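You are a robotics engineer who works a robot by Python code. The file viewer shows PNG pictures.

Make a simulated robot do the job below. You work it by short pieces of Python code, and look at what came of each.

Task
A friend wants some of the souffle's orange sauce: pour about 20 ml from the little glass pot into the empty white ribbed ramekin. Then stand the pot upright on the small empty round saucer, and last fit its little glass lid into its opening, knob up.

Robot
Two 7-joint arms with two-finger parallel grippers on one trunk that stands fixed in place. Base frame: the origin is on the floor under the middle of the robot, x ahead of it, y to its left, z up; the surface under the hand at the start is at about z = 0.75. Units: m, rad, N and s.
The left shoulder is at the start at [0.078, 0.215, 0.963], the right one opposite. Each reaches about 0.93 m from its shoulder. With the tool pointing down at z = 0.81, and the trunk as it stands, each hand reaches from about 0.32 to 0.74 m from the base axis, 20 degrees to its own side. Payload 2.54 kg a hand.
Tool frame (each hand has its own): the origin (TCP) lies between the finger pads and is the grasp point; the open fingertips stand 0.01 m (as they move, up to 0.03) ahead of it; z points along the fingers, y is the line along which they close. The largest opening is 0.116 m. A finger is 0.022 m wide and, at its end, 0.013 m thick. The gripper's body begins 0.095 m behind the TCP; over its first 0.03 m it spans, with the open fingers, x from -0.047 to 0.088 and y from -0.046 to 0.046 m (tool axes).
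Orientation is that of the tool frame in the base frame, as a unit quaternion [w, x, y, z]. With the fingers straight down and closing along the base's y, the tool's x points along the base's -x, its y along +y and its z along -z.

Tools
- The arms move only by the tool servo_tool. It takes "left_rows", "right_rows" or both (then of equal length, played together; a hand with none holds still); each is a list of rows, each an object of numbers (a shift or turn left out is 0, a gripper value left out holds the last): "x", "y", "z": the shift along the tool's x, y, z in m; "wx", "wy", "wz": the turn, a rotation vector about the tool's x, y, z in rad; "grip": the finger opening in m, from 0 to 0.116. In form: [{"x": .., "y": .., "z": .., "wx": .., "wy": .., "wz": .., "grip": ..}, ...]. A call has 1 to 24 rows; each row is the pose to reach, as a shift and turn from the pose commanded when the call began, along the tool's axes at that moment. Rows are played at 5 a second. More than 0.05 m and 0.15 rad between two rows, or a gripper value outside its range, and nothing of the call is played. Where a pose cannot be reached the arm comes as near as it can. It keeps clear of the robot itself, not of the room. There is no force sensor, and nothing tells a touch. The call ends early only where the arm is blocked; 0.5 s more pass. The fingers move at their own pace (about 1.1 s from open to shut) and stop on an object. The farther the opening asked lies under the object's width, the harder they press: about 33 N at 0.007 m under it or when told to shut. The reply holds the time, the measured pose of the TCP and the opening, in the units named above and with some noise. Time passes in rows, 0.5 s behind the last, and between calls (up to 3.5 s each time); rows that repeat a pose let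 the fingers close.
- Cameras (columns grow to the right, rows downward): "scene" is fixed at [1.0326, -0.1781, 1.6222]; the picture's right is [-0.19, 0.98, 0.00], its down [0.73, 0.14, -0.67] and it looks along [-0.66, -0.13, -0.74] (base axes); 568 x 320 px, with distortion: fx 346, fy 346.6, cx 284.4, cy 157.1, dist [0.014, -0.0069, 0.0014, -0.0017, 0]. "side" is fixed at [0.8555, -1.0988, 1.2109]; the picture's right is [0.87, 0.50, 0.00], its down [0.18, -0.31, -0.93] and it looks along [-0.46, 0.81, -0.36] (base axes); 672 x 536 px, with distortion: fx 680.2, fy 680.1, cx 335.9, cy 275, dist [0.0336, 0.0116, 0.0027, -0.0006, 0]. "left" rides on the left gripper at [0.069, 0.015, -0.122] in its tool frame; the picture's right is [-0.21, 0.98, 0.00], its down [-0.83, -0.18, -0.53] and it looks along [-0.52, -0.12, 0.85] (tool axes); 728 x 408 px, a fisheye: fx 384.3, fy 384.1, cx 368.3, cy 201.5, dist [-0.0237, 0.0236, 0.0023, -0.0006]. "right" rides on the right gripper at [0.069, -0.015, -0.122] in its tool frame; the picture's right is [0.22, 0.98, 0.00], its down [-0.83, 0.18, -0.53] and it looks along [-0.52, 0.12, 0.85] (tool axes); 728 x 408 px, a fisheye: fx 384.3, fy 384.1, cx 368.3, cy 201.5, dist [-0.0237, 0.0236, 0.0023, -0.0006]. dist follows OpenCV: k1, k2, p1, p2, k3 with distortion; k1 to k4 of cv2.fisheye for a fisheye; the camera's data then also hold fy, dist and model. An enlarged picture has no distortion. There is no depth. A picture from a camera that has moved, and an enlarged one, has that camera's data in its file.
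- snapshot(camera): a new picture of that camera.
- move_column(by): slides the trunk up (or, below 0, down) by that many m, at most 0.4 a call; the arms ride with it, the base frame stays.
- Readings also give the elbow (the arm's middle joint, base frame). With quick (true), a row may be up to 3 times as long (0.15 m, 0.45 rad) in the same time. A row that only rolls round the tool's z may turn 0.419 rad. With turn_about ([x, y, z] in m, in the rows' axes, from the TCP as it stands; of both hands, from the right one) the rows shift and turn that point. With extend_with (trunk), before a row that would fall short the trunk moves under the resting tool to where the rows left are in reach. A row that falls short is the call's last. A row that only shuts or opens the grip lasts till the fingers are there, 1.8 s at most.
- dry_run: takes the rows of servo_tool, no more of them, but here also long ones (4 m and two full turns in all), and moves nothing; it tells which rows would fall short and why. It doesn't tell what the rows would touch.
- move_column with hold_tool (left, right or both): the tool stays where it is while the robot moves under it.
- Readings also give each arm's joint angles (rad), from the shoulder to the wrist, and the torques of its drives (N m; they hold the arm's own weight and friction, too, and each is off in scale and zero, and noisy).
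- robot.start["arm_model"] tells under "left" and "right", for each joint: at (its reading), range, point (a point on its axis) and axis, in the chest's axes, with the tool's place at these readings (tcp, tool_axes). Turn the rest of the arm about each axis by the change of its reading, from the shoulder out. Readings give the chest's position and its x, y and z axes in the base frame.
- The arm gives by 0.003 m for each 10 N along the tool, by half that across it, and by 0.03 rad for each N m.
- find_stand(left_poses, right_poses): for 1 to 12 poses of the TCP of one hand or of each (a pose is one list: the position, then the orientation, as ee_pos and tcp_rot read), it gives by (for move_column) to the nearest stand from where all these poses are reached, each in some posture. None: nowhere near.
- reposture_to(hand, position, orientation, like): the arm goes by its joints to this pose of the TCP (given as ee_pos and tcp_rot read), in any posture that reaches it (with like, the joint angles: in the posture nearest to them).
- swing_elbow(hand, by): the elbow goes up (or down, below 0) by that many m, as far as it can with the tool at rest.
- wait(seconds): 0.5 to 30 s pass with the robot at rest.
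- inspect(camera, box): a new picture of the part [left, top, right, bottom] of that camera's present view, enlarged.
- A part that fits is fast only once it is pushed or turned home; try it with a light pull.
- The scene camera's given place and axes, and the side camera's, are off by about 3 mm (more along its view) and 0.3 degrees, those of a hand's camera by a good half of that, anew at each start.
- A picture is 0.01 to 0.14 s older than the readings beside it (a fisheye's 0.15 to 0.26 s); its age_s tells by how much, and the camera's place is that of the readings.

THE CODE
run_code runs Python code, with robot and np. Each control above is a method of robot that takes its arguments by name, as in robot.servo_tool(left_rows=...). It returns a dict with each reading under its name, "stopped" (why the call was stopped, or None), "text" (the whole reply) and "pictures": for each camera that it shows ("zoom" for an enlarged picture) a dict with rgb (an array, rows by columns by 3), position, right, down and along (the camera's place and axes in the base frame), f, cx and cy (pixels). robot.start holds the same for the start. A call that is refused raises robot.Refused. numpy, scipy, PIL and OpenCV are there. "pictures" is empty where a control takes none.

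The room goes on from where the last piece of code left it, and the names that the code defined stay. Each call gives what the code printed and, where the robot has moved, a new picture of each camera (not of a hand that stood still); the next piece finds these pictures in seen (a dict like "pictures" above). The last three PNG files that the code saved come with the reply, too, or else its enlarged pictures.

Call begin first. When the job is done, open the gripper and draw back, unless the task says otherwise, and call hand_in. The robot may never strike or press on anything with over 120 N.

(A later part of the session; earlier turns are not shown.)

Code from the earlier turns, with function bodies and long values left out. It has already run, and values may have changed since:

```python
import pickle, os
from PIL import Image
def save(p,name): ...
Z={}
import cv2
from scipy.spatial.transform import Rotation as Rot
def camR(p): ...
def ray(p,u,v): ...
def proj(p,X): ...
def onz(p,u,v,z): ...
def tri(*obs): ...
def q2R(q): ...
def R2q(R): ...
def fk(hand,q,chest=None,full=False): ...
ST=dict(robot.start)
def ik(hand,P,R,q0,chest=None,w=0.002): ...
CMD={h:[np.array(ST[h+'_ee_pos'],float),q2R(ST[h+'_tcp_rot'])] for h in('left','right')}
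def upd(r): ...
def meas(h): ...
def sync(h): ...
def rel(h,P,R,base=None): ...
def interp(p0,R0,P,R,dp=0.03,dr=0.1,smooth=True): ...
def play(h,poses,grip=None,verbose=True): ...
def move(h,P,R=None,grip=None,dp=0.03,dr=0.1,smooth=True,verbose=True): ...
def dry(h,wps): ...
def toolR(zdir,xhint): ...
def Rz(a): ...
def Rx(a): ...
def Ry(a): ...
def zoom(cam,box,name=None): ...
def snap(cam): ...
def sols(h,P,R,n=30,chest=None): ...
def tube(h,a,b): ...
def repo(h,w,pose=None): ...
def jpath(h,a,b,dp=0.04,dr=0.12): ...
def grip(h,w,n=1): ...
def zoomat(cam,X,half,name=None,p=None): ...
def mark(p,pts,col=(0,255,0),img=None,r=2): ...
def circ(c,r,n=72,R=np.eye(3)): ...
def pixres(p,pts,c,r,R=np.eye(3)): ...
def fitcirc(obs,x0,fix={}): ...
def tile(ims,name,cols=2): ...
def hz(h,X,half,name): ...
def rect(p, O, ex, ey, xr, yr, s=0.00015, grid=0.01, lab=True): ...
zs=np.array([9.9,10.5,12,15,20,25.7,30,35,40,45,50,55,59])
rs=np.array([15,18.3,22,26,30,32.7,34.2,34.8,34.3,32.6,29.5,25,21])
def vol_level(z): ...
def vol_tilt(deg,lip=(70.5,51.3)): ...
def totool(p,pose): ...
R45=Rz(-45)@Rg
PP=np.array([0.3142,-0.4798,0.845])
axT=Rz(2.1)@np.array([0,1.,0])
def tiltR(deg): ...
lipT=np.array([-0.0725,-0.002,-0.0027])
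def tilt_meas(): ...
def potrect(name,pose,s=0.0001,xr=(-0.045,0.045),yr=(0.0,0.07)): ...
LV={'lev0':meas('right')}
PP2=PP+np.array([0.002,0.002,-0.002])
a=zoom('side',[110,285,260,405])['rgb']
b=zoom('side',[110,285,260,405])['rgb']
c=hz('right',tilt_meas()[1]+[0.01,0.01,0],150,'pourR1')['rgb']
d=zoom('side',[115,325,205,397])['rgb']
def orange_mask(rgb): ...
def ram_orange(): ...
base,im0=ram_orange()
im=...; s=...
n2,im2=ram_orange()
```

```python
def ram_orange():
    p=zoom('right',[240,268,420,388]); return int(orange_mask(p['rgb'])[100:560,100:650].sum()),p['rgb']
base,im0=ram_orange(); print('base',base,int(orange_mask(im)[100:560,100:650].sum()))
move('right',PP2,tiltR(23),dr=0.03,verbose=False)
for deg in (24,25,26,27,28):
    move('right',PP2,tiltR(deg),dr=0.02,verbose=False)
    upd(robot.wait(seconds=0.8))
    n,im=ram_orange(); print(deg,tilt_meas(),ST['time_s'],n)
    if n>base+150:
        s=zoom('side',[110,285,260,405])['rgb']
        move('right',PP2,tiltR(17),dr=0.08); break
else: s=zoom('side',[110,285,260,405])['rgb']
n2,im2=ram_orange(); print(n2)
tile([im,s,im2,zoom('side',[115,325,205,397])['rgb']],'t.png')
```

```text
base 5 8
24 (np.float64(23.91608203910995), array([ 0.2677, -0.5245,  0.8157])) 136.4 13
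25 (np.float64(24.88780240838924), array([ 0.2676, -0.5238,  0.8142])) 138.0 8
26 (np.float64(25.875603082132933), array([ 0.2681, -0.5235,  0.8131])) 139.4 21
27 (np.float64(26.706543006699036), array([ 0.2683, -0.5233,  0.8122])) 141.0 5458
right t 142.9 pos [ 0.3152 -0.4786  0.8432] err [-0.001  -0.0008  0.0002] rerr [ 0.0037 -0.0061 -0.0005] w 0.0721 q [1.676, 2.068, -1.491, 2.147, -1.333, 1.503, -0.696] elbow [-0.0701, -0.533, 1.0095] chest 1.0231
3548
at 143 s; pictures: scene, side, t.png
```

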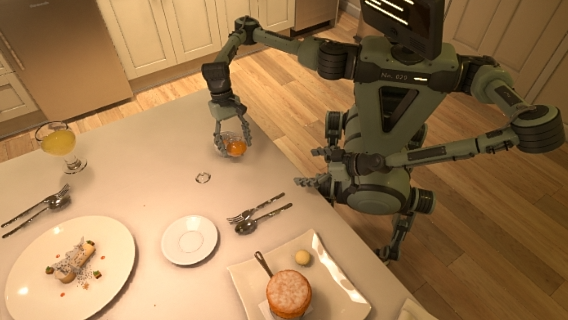

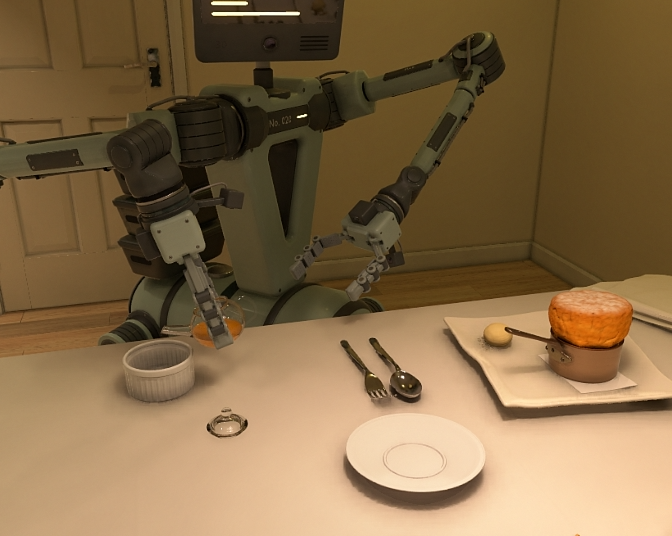

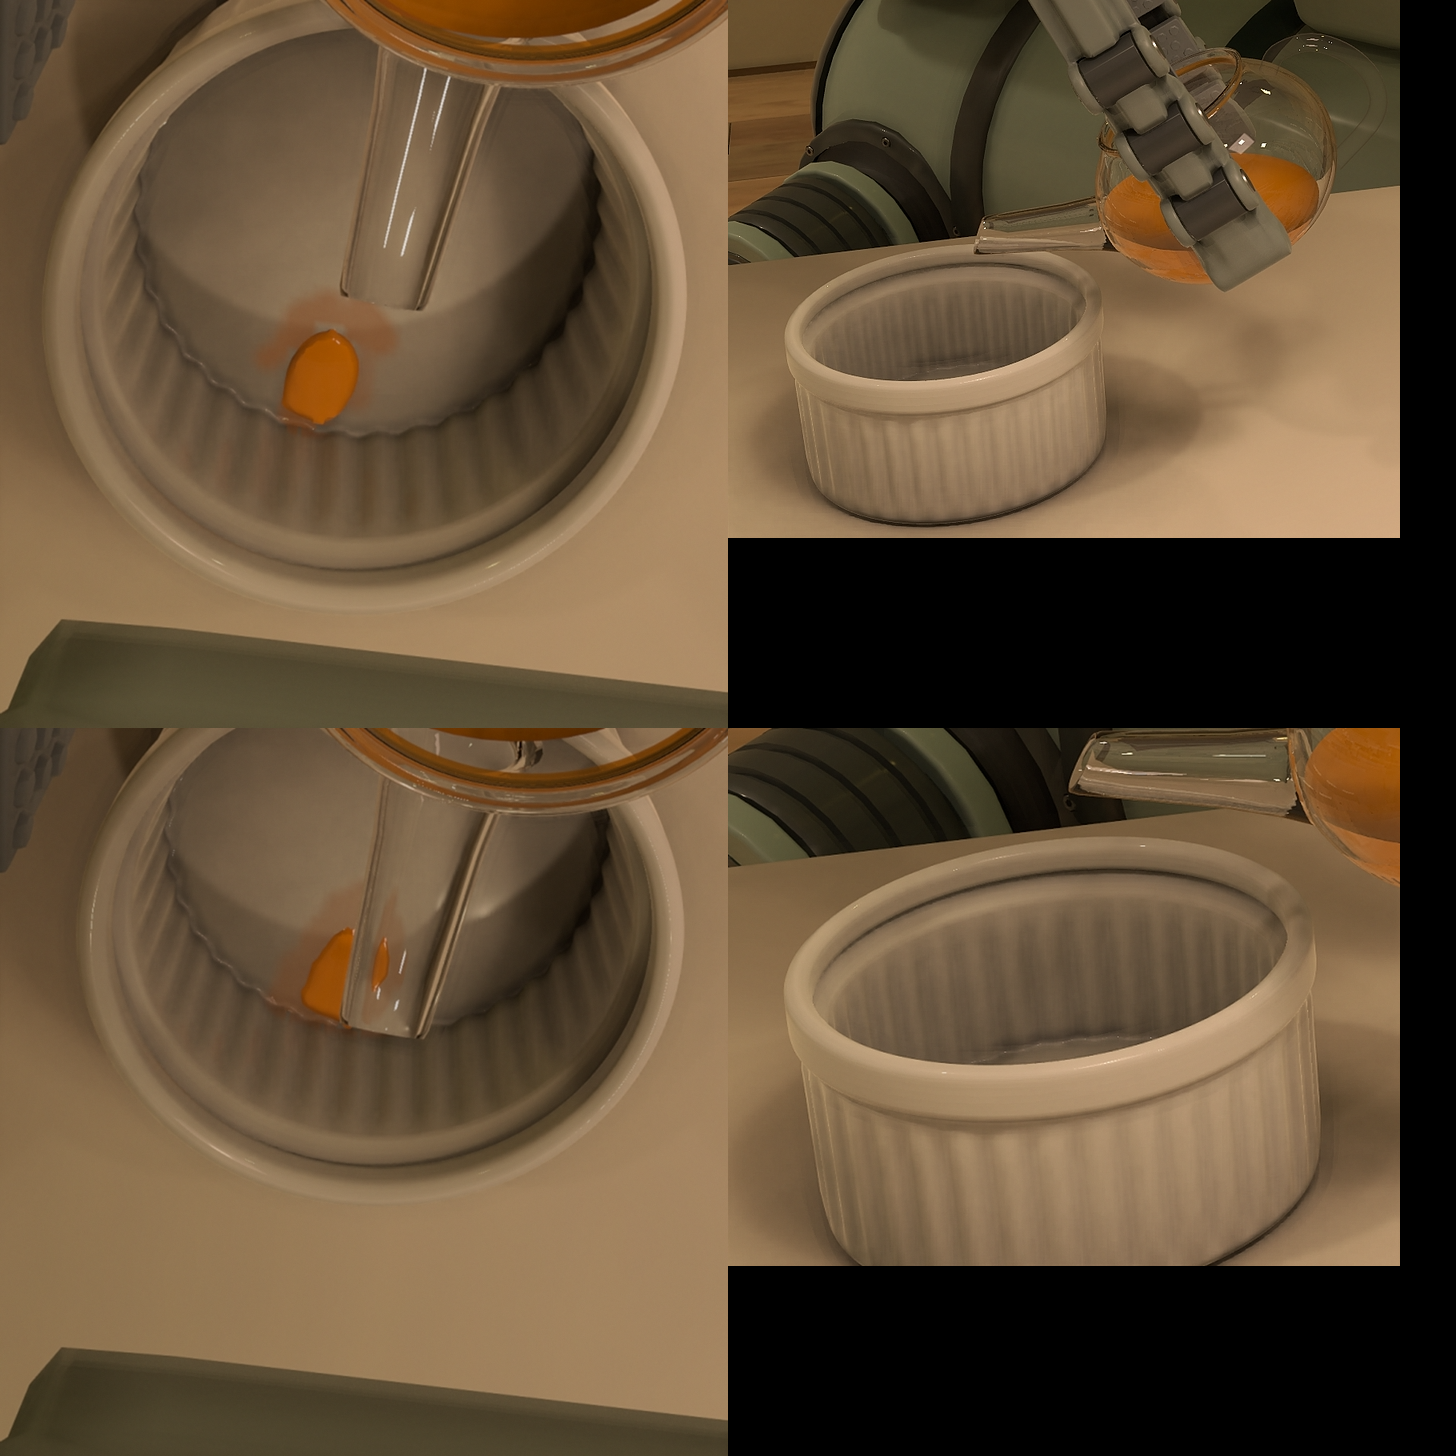

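```python
LIPXY=np.array([0.2612,-0.530])+0.013*np.array([0.7071,0.7071])
def pourpose(deg):
    R=tiltR(deg); l=tiltR(max(deg,17))@lipT
    return np.array([LIPXY[0]-l[0],LIPXY[1]-l[1],0.845]),R
def tilt_to(a,b,step):
    n=max(1,int(np.ceil(abs(b-a)/step))); return [pourpose(a+(b-a)*i/n) for i in range(1,n+1)]
def level(name):
    upd(robot.wait(seconds=1.0))
    hz('left',CMD['right'][0]+[0,0,-0.012],52,name); os.remove(name+'.png'); LV[name]=meas('right')
    return potrect(name,LV[name])
play('right',[pourpose(17)]*2,verbose=False)
play('right',tilt_to(17,25,2)+tilt_to(25,28.5,0.7),verbose=False)
print(tilt_meas(),ST['time_s'])
a=zoom('side',[110,285,260,405])['rgb']; b=ram_orange()[1]
upd(robot.wait(seconds=1.0))
c=zoom('side',[110,285,260,405])['rgb']; d=ram_orange()[1]; print(ST['time_s'])
play('right',tilt_to(28.5,17,4)+tilt_to(17,0,2.5))
tile([a,b,c,d],'t.png')
L1=level('lev1'); tile([potrect('lev0',LV['lev0']),L1],'l.png')
```

```text
(np.float64(28.42866659432112), array([ 0.2693, -0.5216,  0.8118])) 145.5
147.3
right t 150.5 pos [ 0.3212 -0.4717  0.8446] err [-0.0001  0.0009 -0.0004] rerr [ 0.0045 -0.0003 -0.0014] w 0.0721 q [1.548, 1.866, -1.37, 2.162, -1.461, 1.716, -0.48] elbow [-0.0025, -0.5556, 1.028] chest 1.0231
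at 152 s; pictures: scene, right, side, t.png, l.png
```

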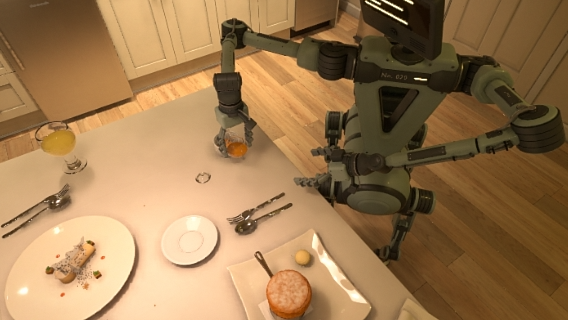

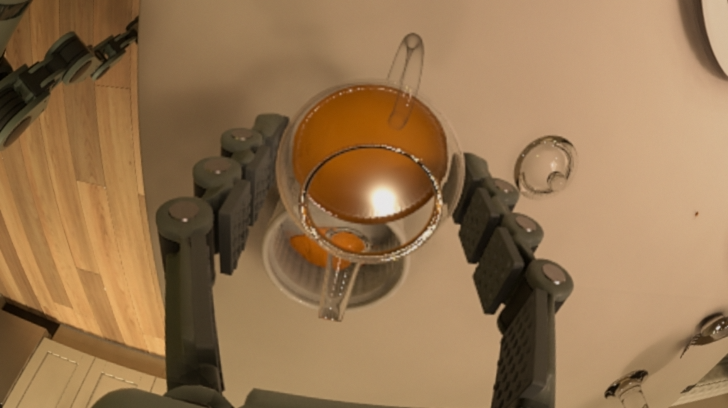

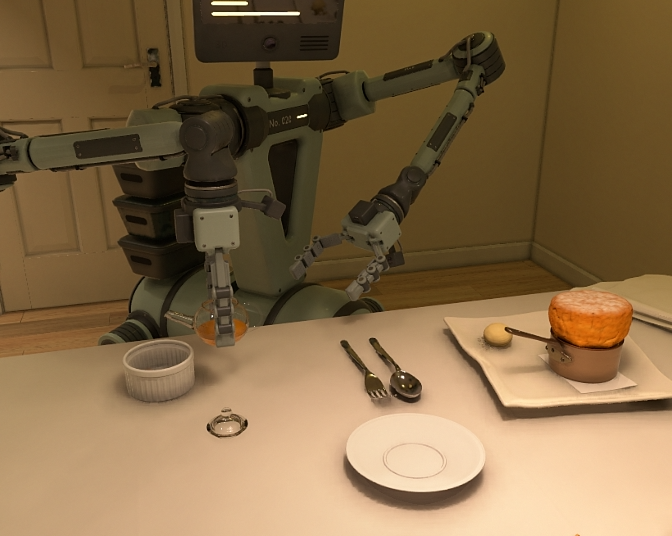

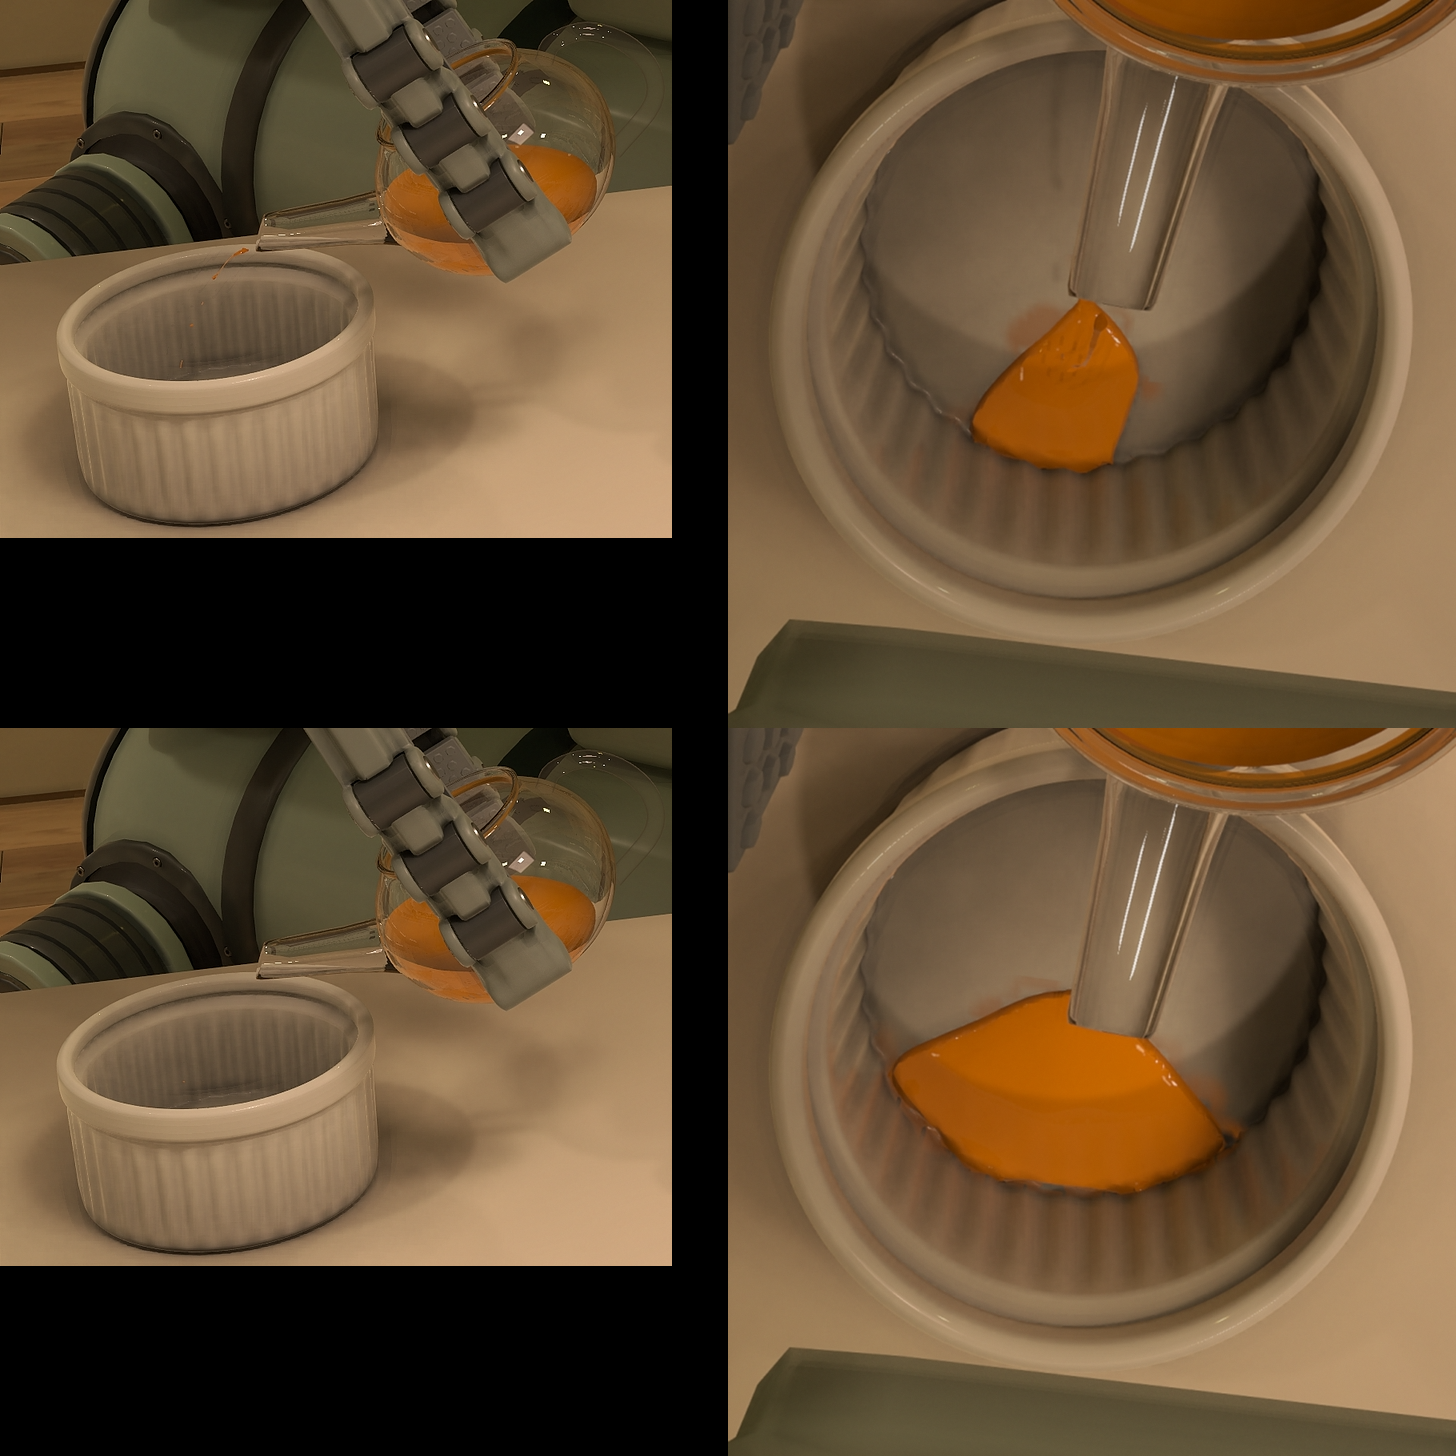

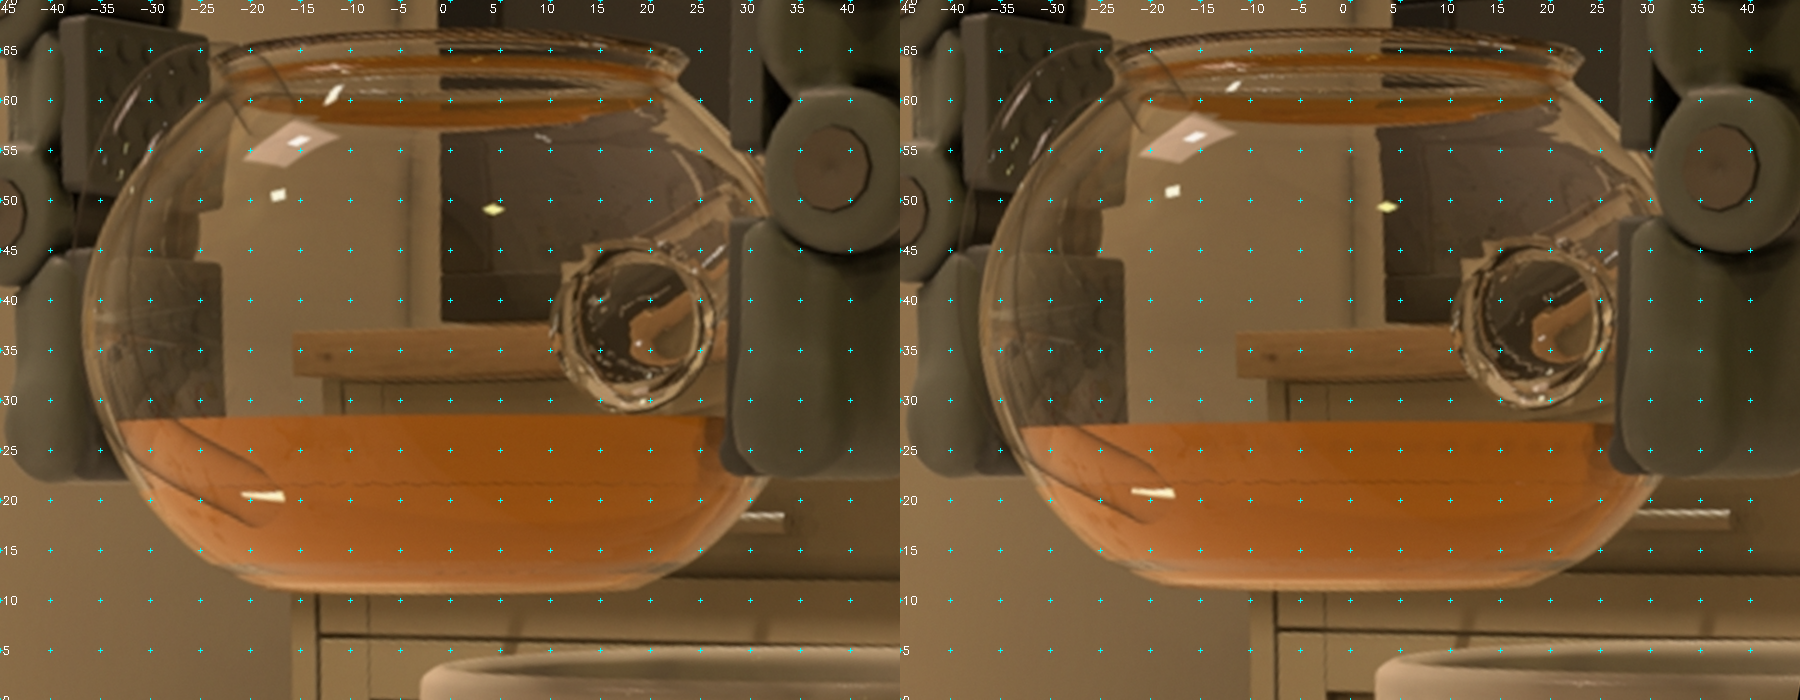

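```python
def lev_meas(name):
    im=potrect(name,LV[name]) if False else None
    p=Z[name]; P0,R0=LV[name]; Oc=P0+R0@np.array([0,0.001,0.0485])
    v=Oc-p['position']; v[2]=0; dist=np.linalg.norm(v); v/=dist; ex=np.array([v[1],-v[0],0])
    im=rect(p,Oc,ex,[0,0,1],(-0.01,0.005),(0.0,0.04),s=0.00005,grid=0).astype(float)
    zz=40-0.05*np.arange(im.shape[0]); m=im.mean(1)
    o=(m[:,0]-m[:,2])/(m[:,0]+m[:,2]); g=np.gradient(cv2.GaussianBlur(o.reshape(-1,1),(1,0),0,sigmaY=3).ravel())
    sel=(zz<30)&(zz>15); top=zz[sel][np.argmax(g[sel])]
    gr=np.gradient(cv2.GaussianBlur(m[:,0].reshape(-1,1),(1,0),0,sigmaY=3).ravel()); sel=(zz<13)&(zz>8); bot=zz[sel][np.argmin(gr[sel])]
    zc=(p['position'][2]-Oc[2])*1000; d=dist*1000
    topc=top-abs(top-zc)*32/d; botc=bot+abs(zc-bot)*17/d
    depth=topc-botc; return round(top,2),round(bot,2),round(zc,1),round(depth,2)
zz_=np.arange(9.9,40,0.01); cum=np.cumsum(np.pi*np.interp(zz_,zs,rs)**2*0.01)/1000
def vol_depth(dp): return float(np.interp(dp+8.8,zz_,cum))
for k in ('lev0','lev1'): m=lev_meas(k); print(k,m,vol_depth(m[3]))
LIPXY=np.array([0.2612,-0.530])+0.017*np.array([0.7071,0.7071])
def pulse(top,dwell,start,name):
    play('right',tilt_to(0,start,2.5),verbose=False)
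    play('right',tilt_to(start,top,0.35),verbose=False)
    print(tilt_meas(),ST['time_s'])
    a=zoom('side',[110,285,260,405])['rgb']; b=ram_orange()[1]
    upd(robot.wait(seconds=dwell))
    c=zoom('side',[110,285,260,405])['rgb']; d=ram_orange()[1]; print(tilt_meas(),ST['time_s'])
    play('right',tilt_to(top,20,3)+tilt_to(20,0,2.5))
    tile([a,b,c,d],'t.png')
    L1=level(name); tile([potrect('lev0',LV['lev0']),L1],'l.png')
    m=lev_meas(name); print(name,m,'left',vol_depth(m[3]),'poured',vol_depth(lev_meas('lev0')[3])-vol_depth(m[3]))
pulse(31.5,2.5,26,'lev2')
```

```text
lev0 (np.float64(28.6), np.float64(10.65), np.float64(21.1), np.float64(16.84)) 37.64948030541768
lev1 (np.float64(27.9), np.float64(11.0), np.float64(21.4), np.float64(15.85)) 34.37652384236672
(np.float64(31.68772630031635), array([ 0.2732, -0.5182,  0.8102])) 158.2
(np.float64(31.58438170388232), array([ 0.273 , -0.5183,  0.8104])) 161.6
right t 164.4 pos [ 0.3243 -0.4693  0.8456] err [0.0001 0.0004 0.0006] rerr [-0.0022 -0.0052  0.0005] w 0.0721 q [1.511, 1.855, -1.319, 2.166, -1.45, 1.717, -0.463] elbow [-0.0037, -0.5558, 1.0255] chest 1.0178
lev2 (np.float64(26.1), np.float64(10.85), np.float64(20.4), np.float64(14.3)) left 29.440360739938402 poured 8.20911956547928
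at 166 s; pictures: scene, side, t.png, l.png
```

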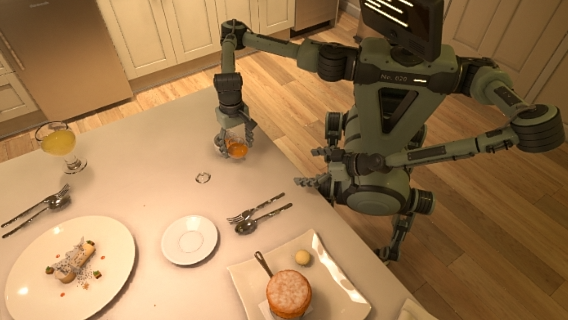

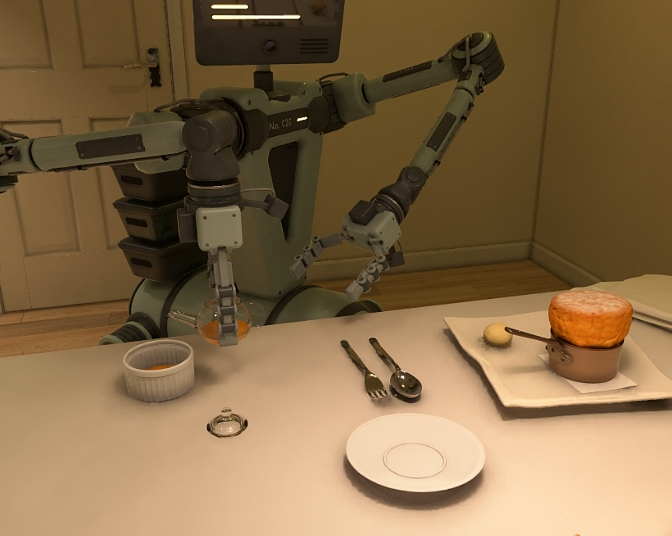

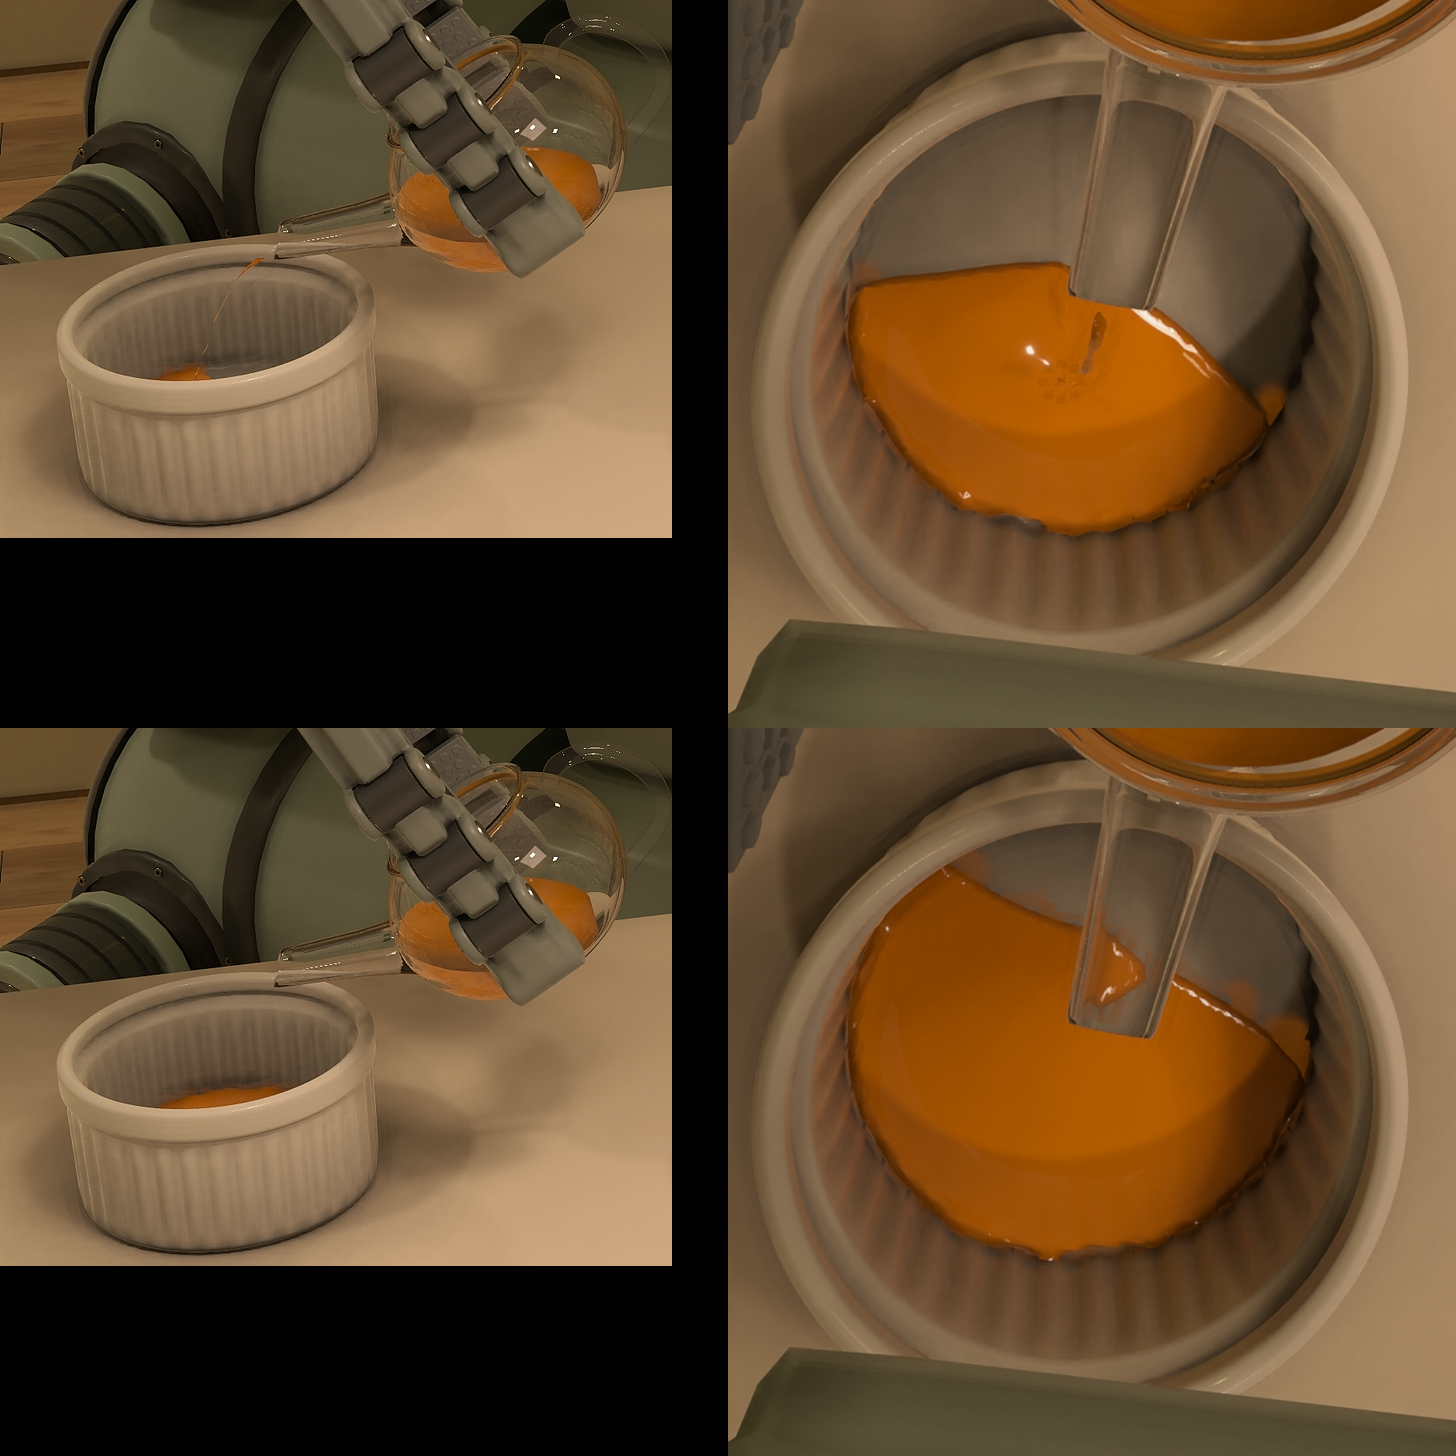

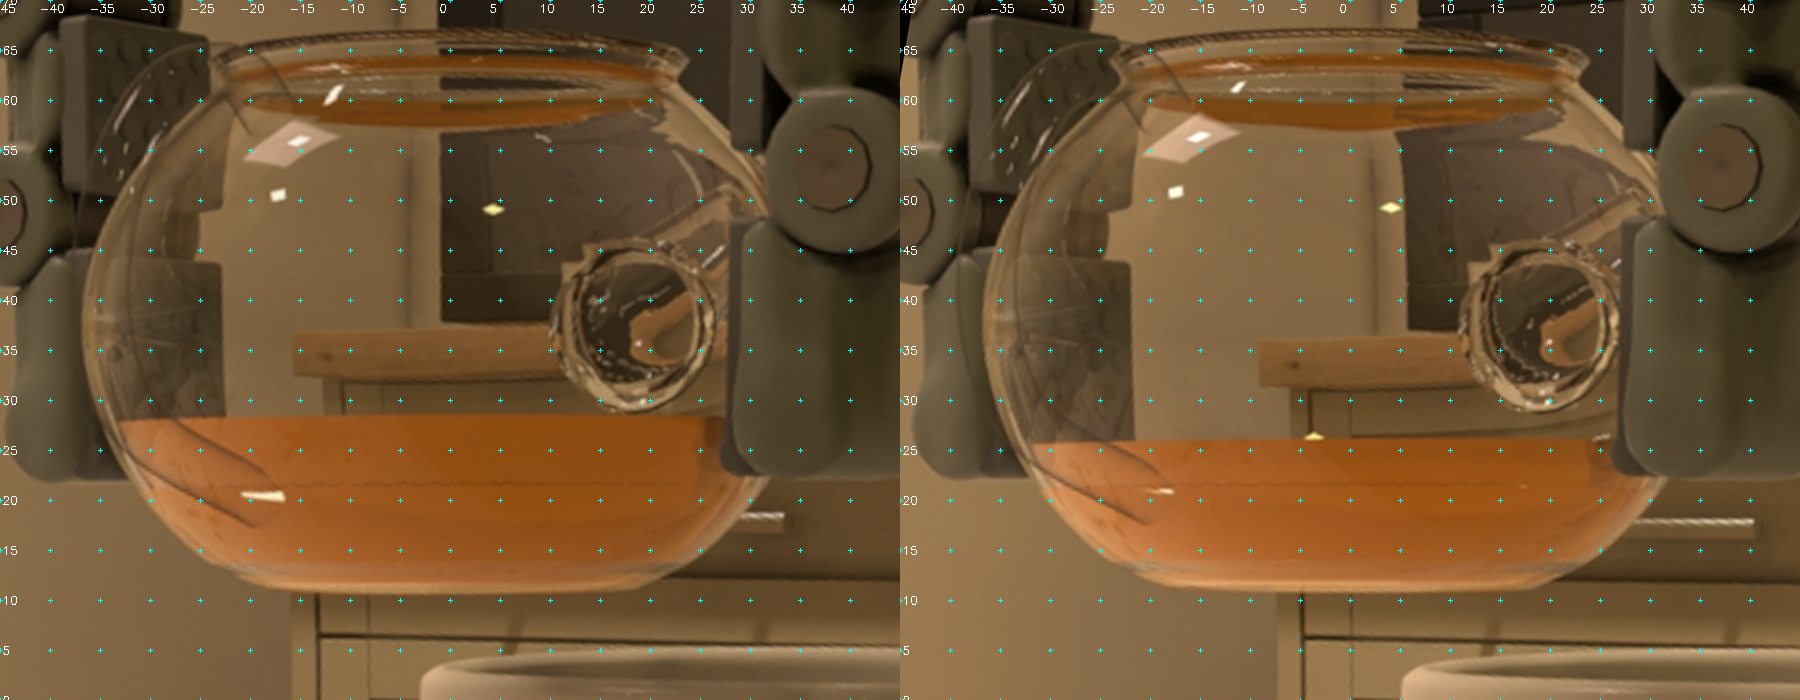

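```python
def pourpose(deg):
    R=tiltR(deg); l=tiltR(max(deg,17))@lipT
    return np.array([LIPXY[0]-l[0],LIPXY[1]-l[1],max(0.845,0.809-l[2])]),R
dry('right',[pourpose(20),pourpose(42)])
pulse(37,2.5,30,'lev3')
```

```text
every row is in reach
(np.float64(36.93927439964357), array([ 0.2738, -0.5194,  0.8085])) 172.8
(np.float64(37.11686054001379), array([ 0.2739, -0.5189,  0.8083])) 176.1
right t 179.4 pos [ 0.3241 -0.4697  0.8467] err [-0.0001  0.      0.0017] rerr [-0.0018 -0.0008 -0.004 ] w 0.0721 q [1.443, 1.855, -1.243, 2.159, -1.428, 1.723, -0.463] elbow [-0.0023, -0.5581, 1.0284] chest 1.0098
lev3 (np.float64(22.8), np.float64(9.55), np.float64(19.1), np.float64(12.48)) left 23.93120260719438 poured 13.718277698223304
at 181 s; pictures: scene, side, t.png, l.png
```

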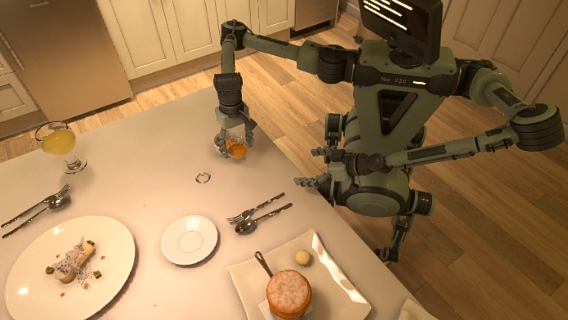

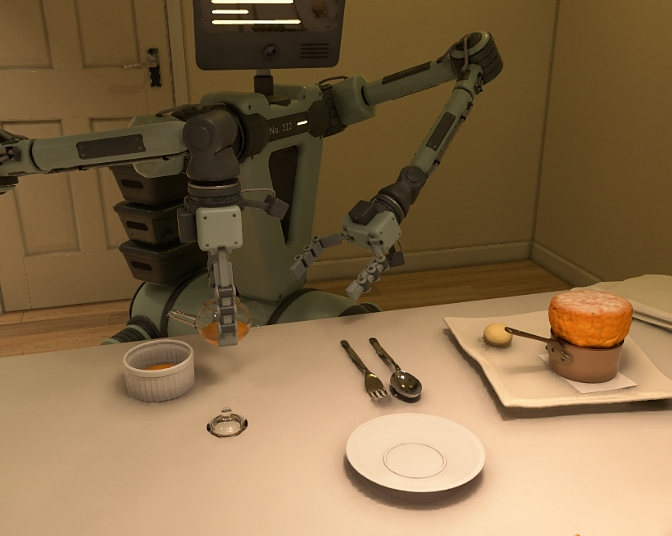

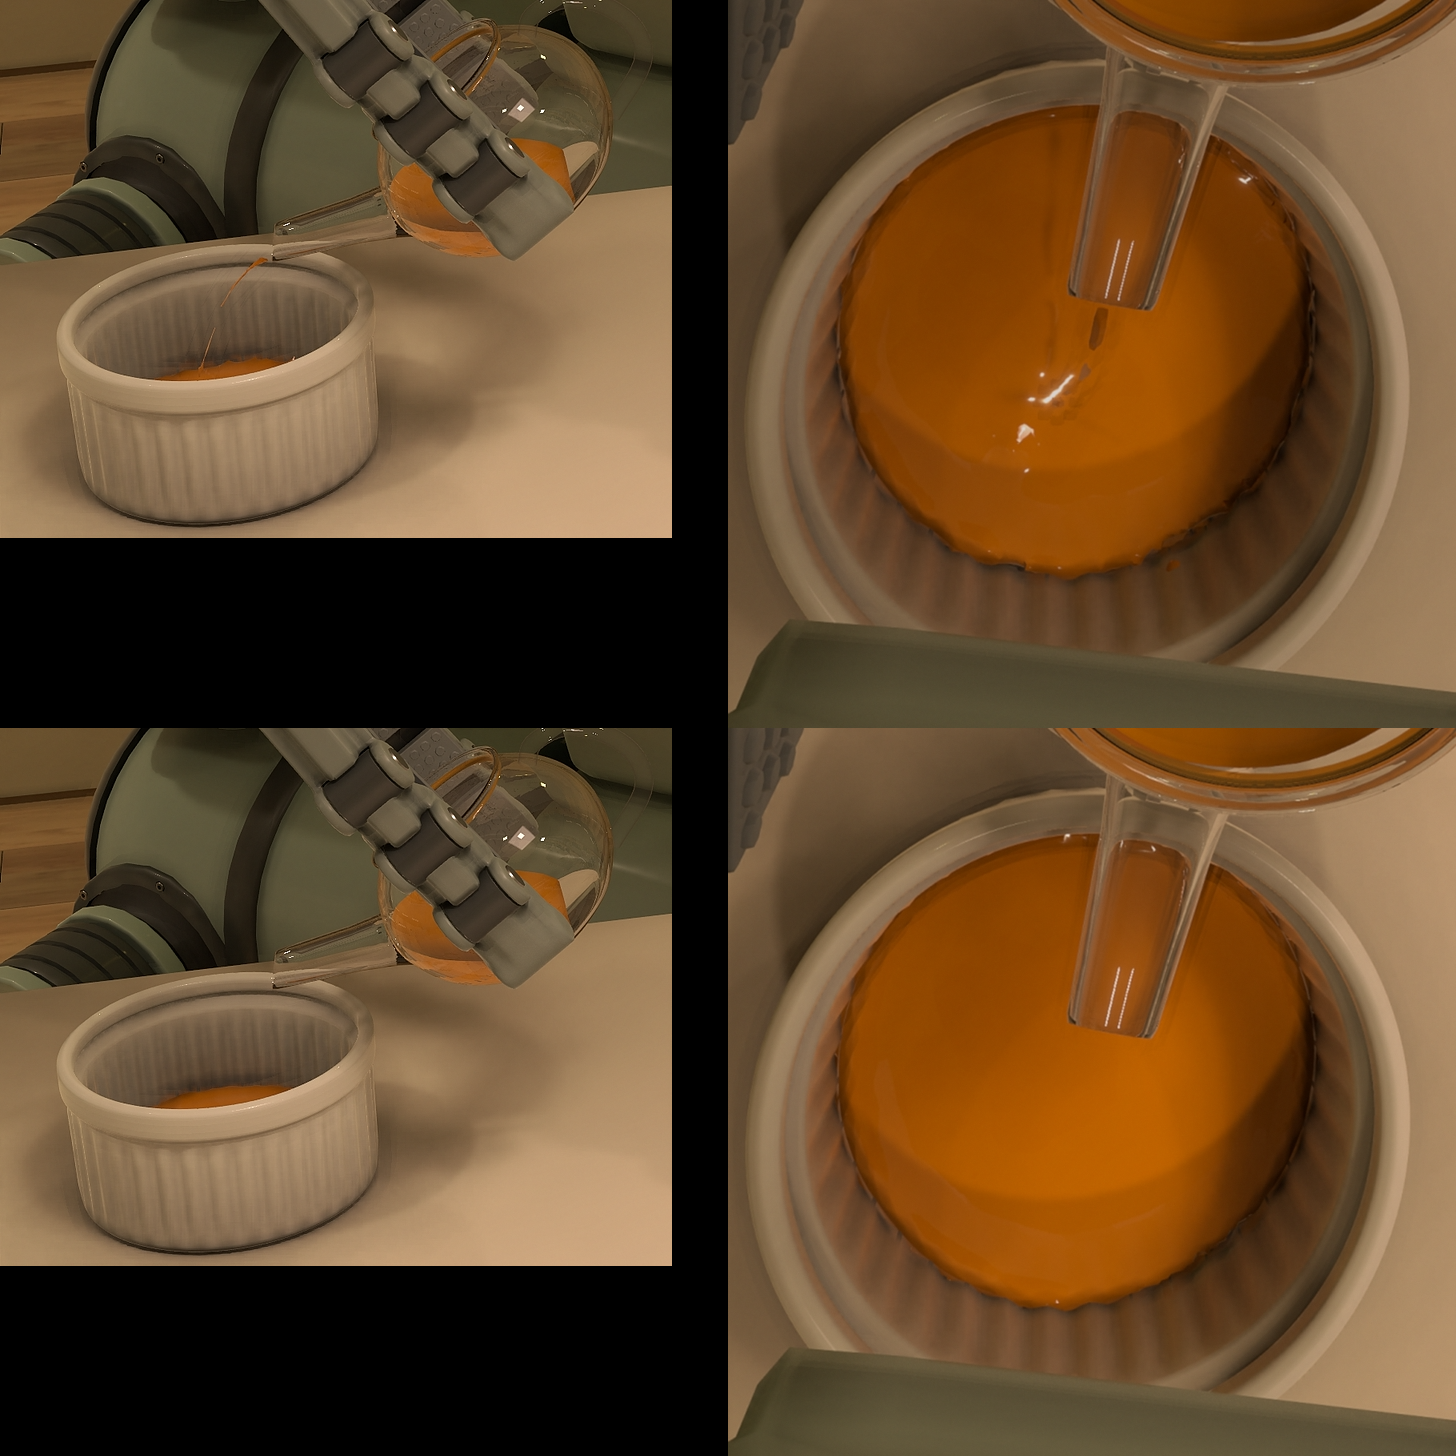

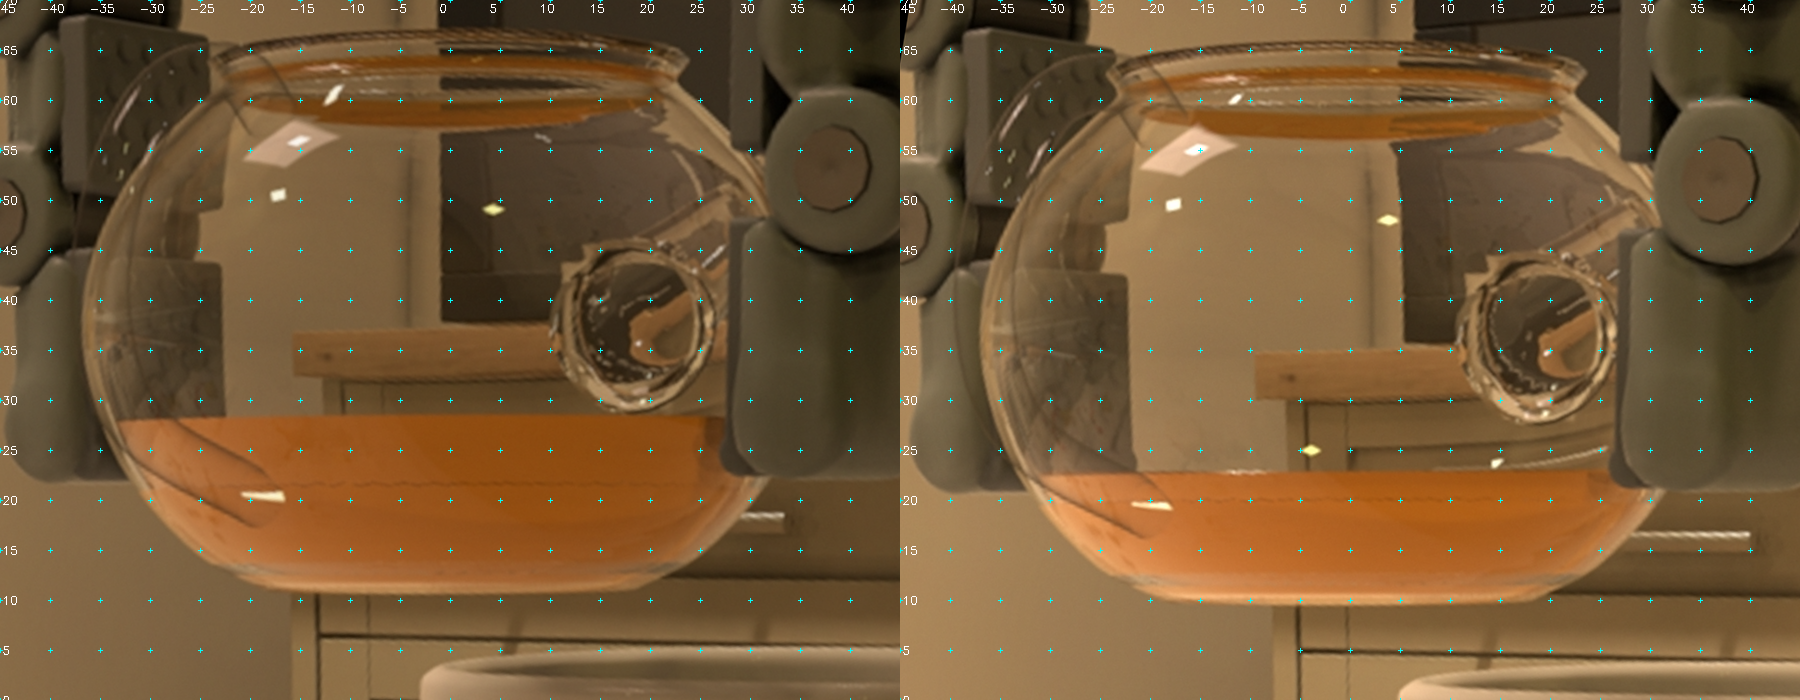

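```python
dry('right',[pourpose(20),pourpose(46)])
pulse(43,2.5,35.5,'lev4')
```

```text
every row is in reach
(np.float64(43.058789460505345), array([ 0.2739, -0.5167,  0.8099])) 189.0
(np.float64(43.09571516816237), array([ 0.274 , -0.5167,  0.8097])) 192.5
right t 196.0 pos [ 0.3229 -0.4688  0.8447] err [-0.0013  0.0009 -0.0003] rerr [-0.0071  0.0014 -0.0014] w 0.0721 q [1.435, 1.855, -1.236, 2.161, -1.429, 1.721, -0.461] elbow [-0.0018, -0.5567, 1.0265] chest 1.011
lev4 (np.float64(22.3), np.float64(10.6), np.float64(21.0), np.float64(11.1)) left 19.955808339023577 poured 17.693671966394106
at 198 s; pictures: scene, side, t.png, l.png
```

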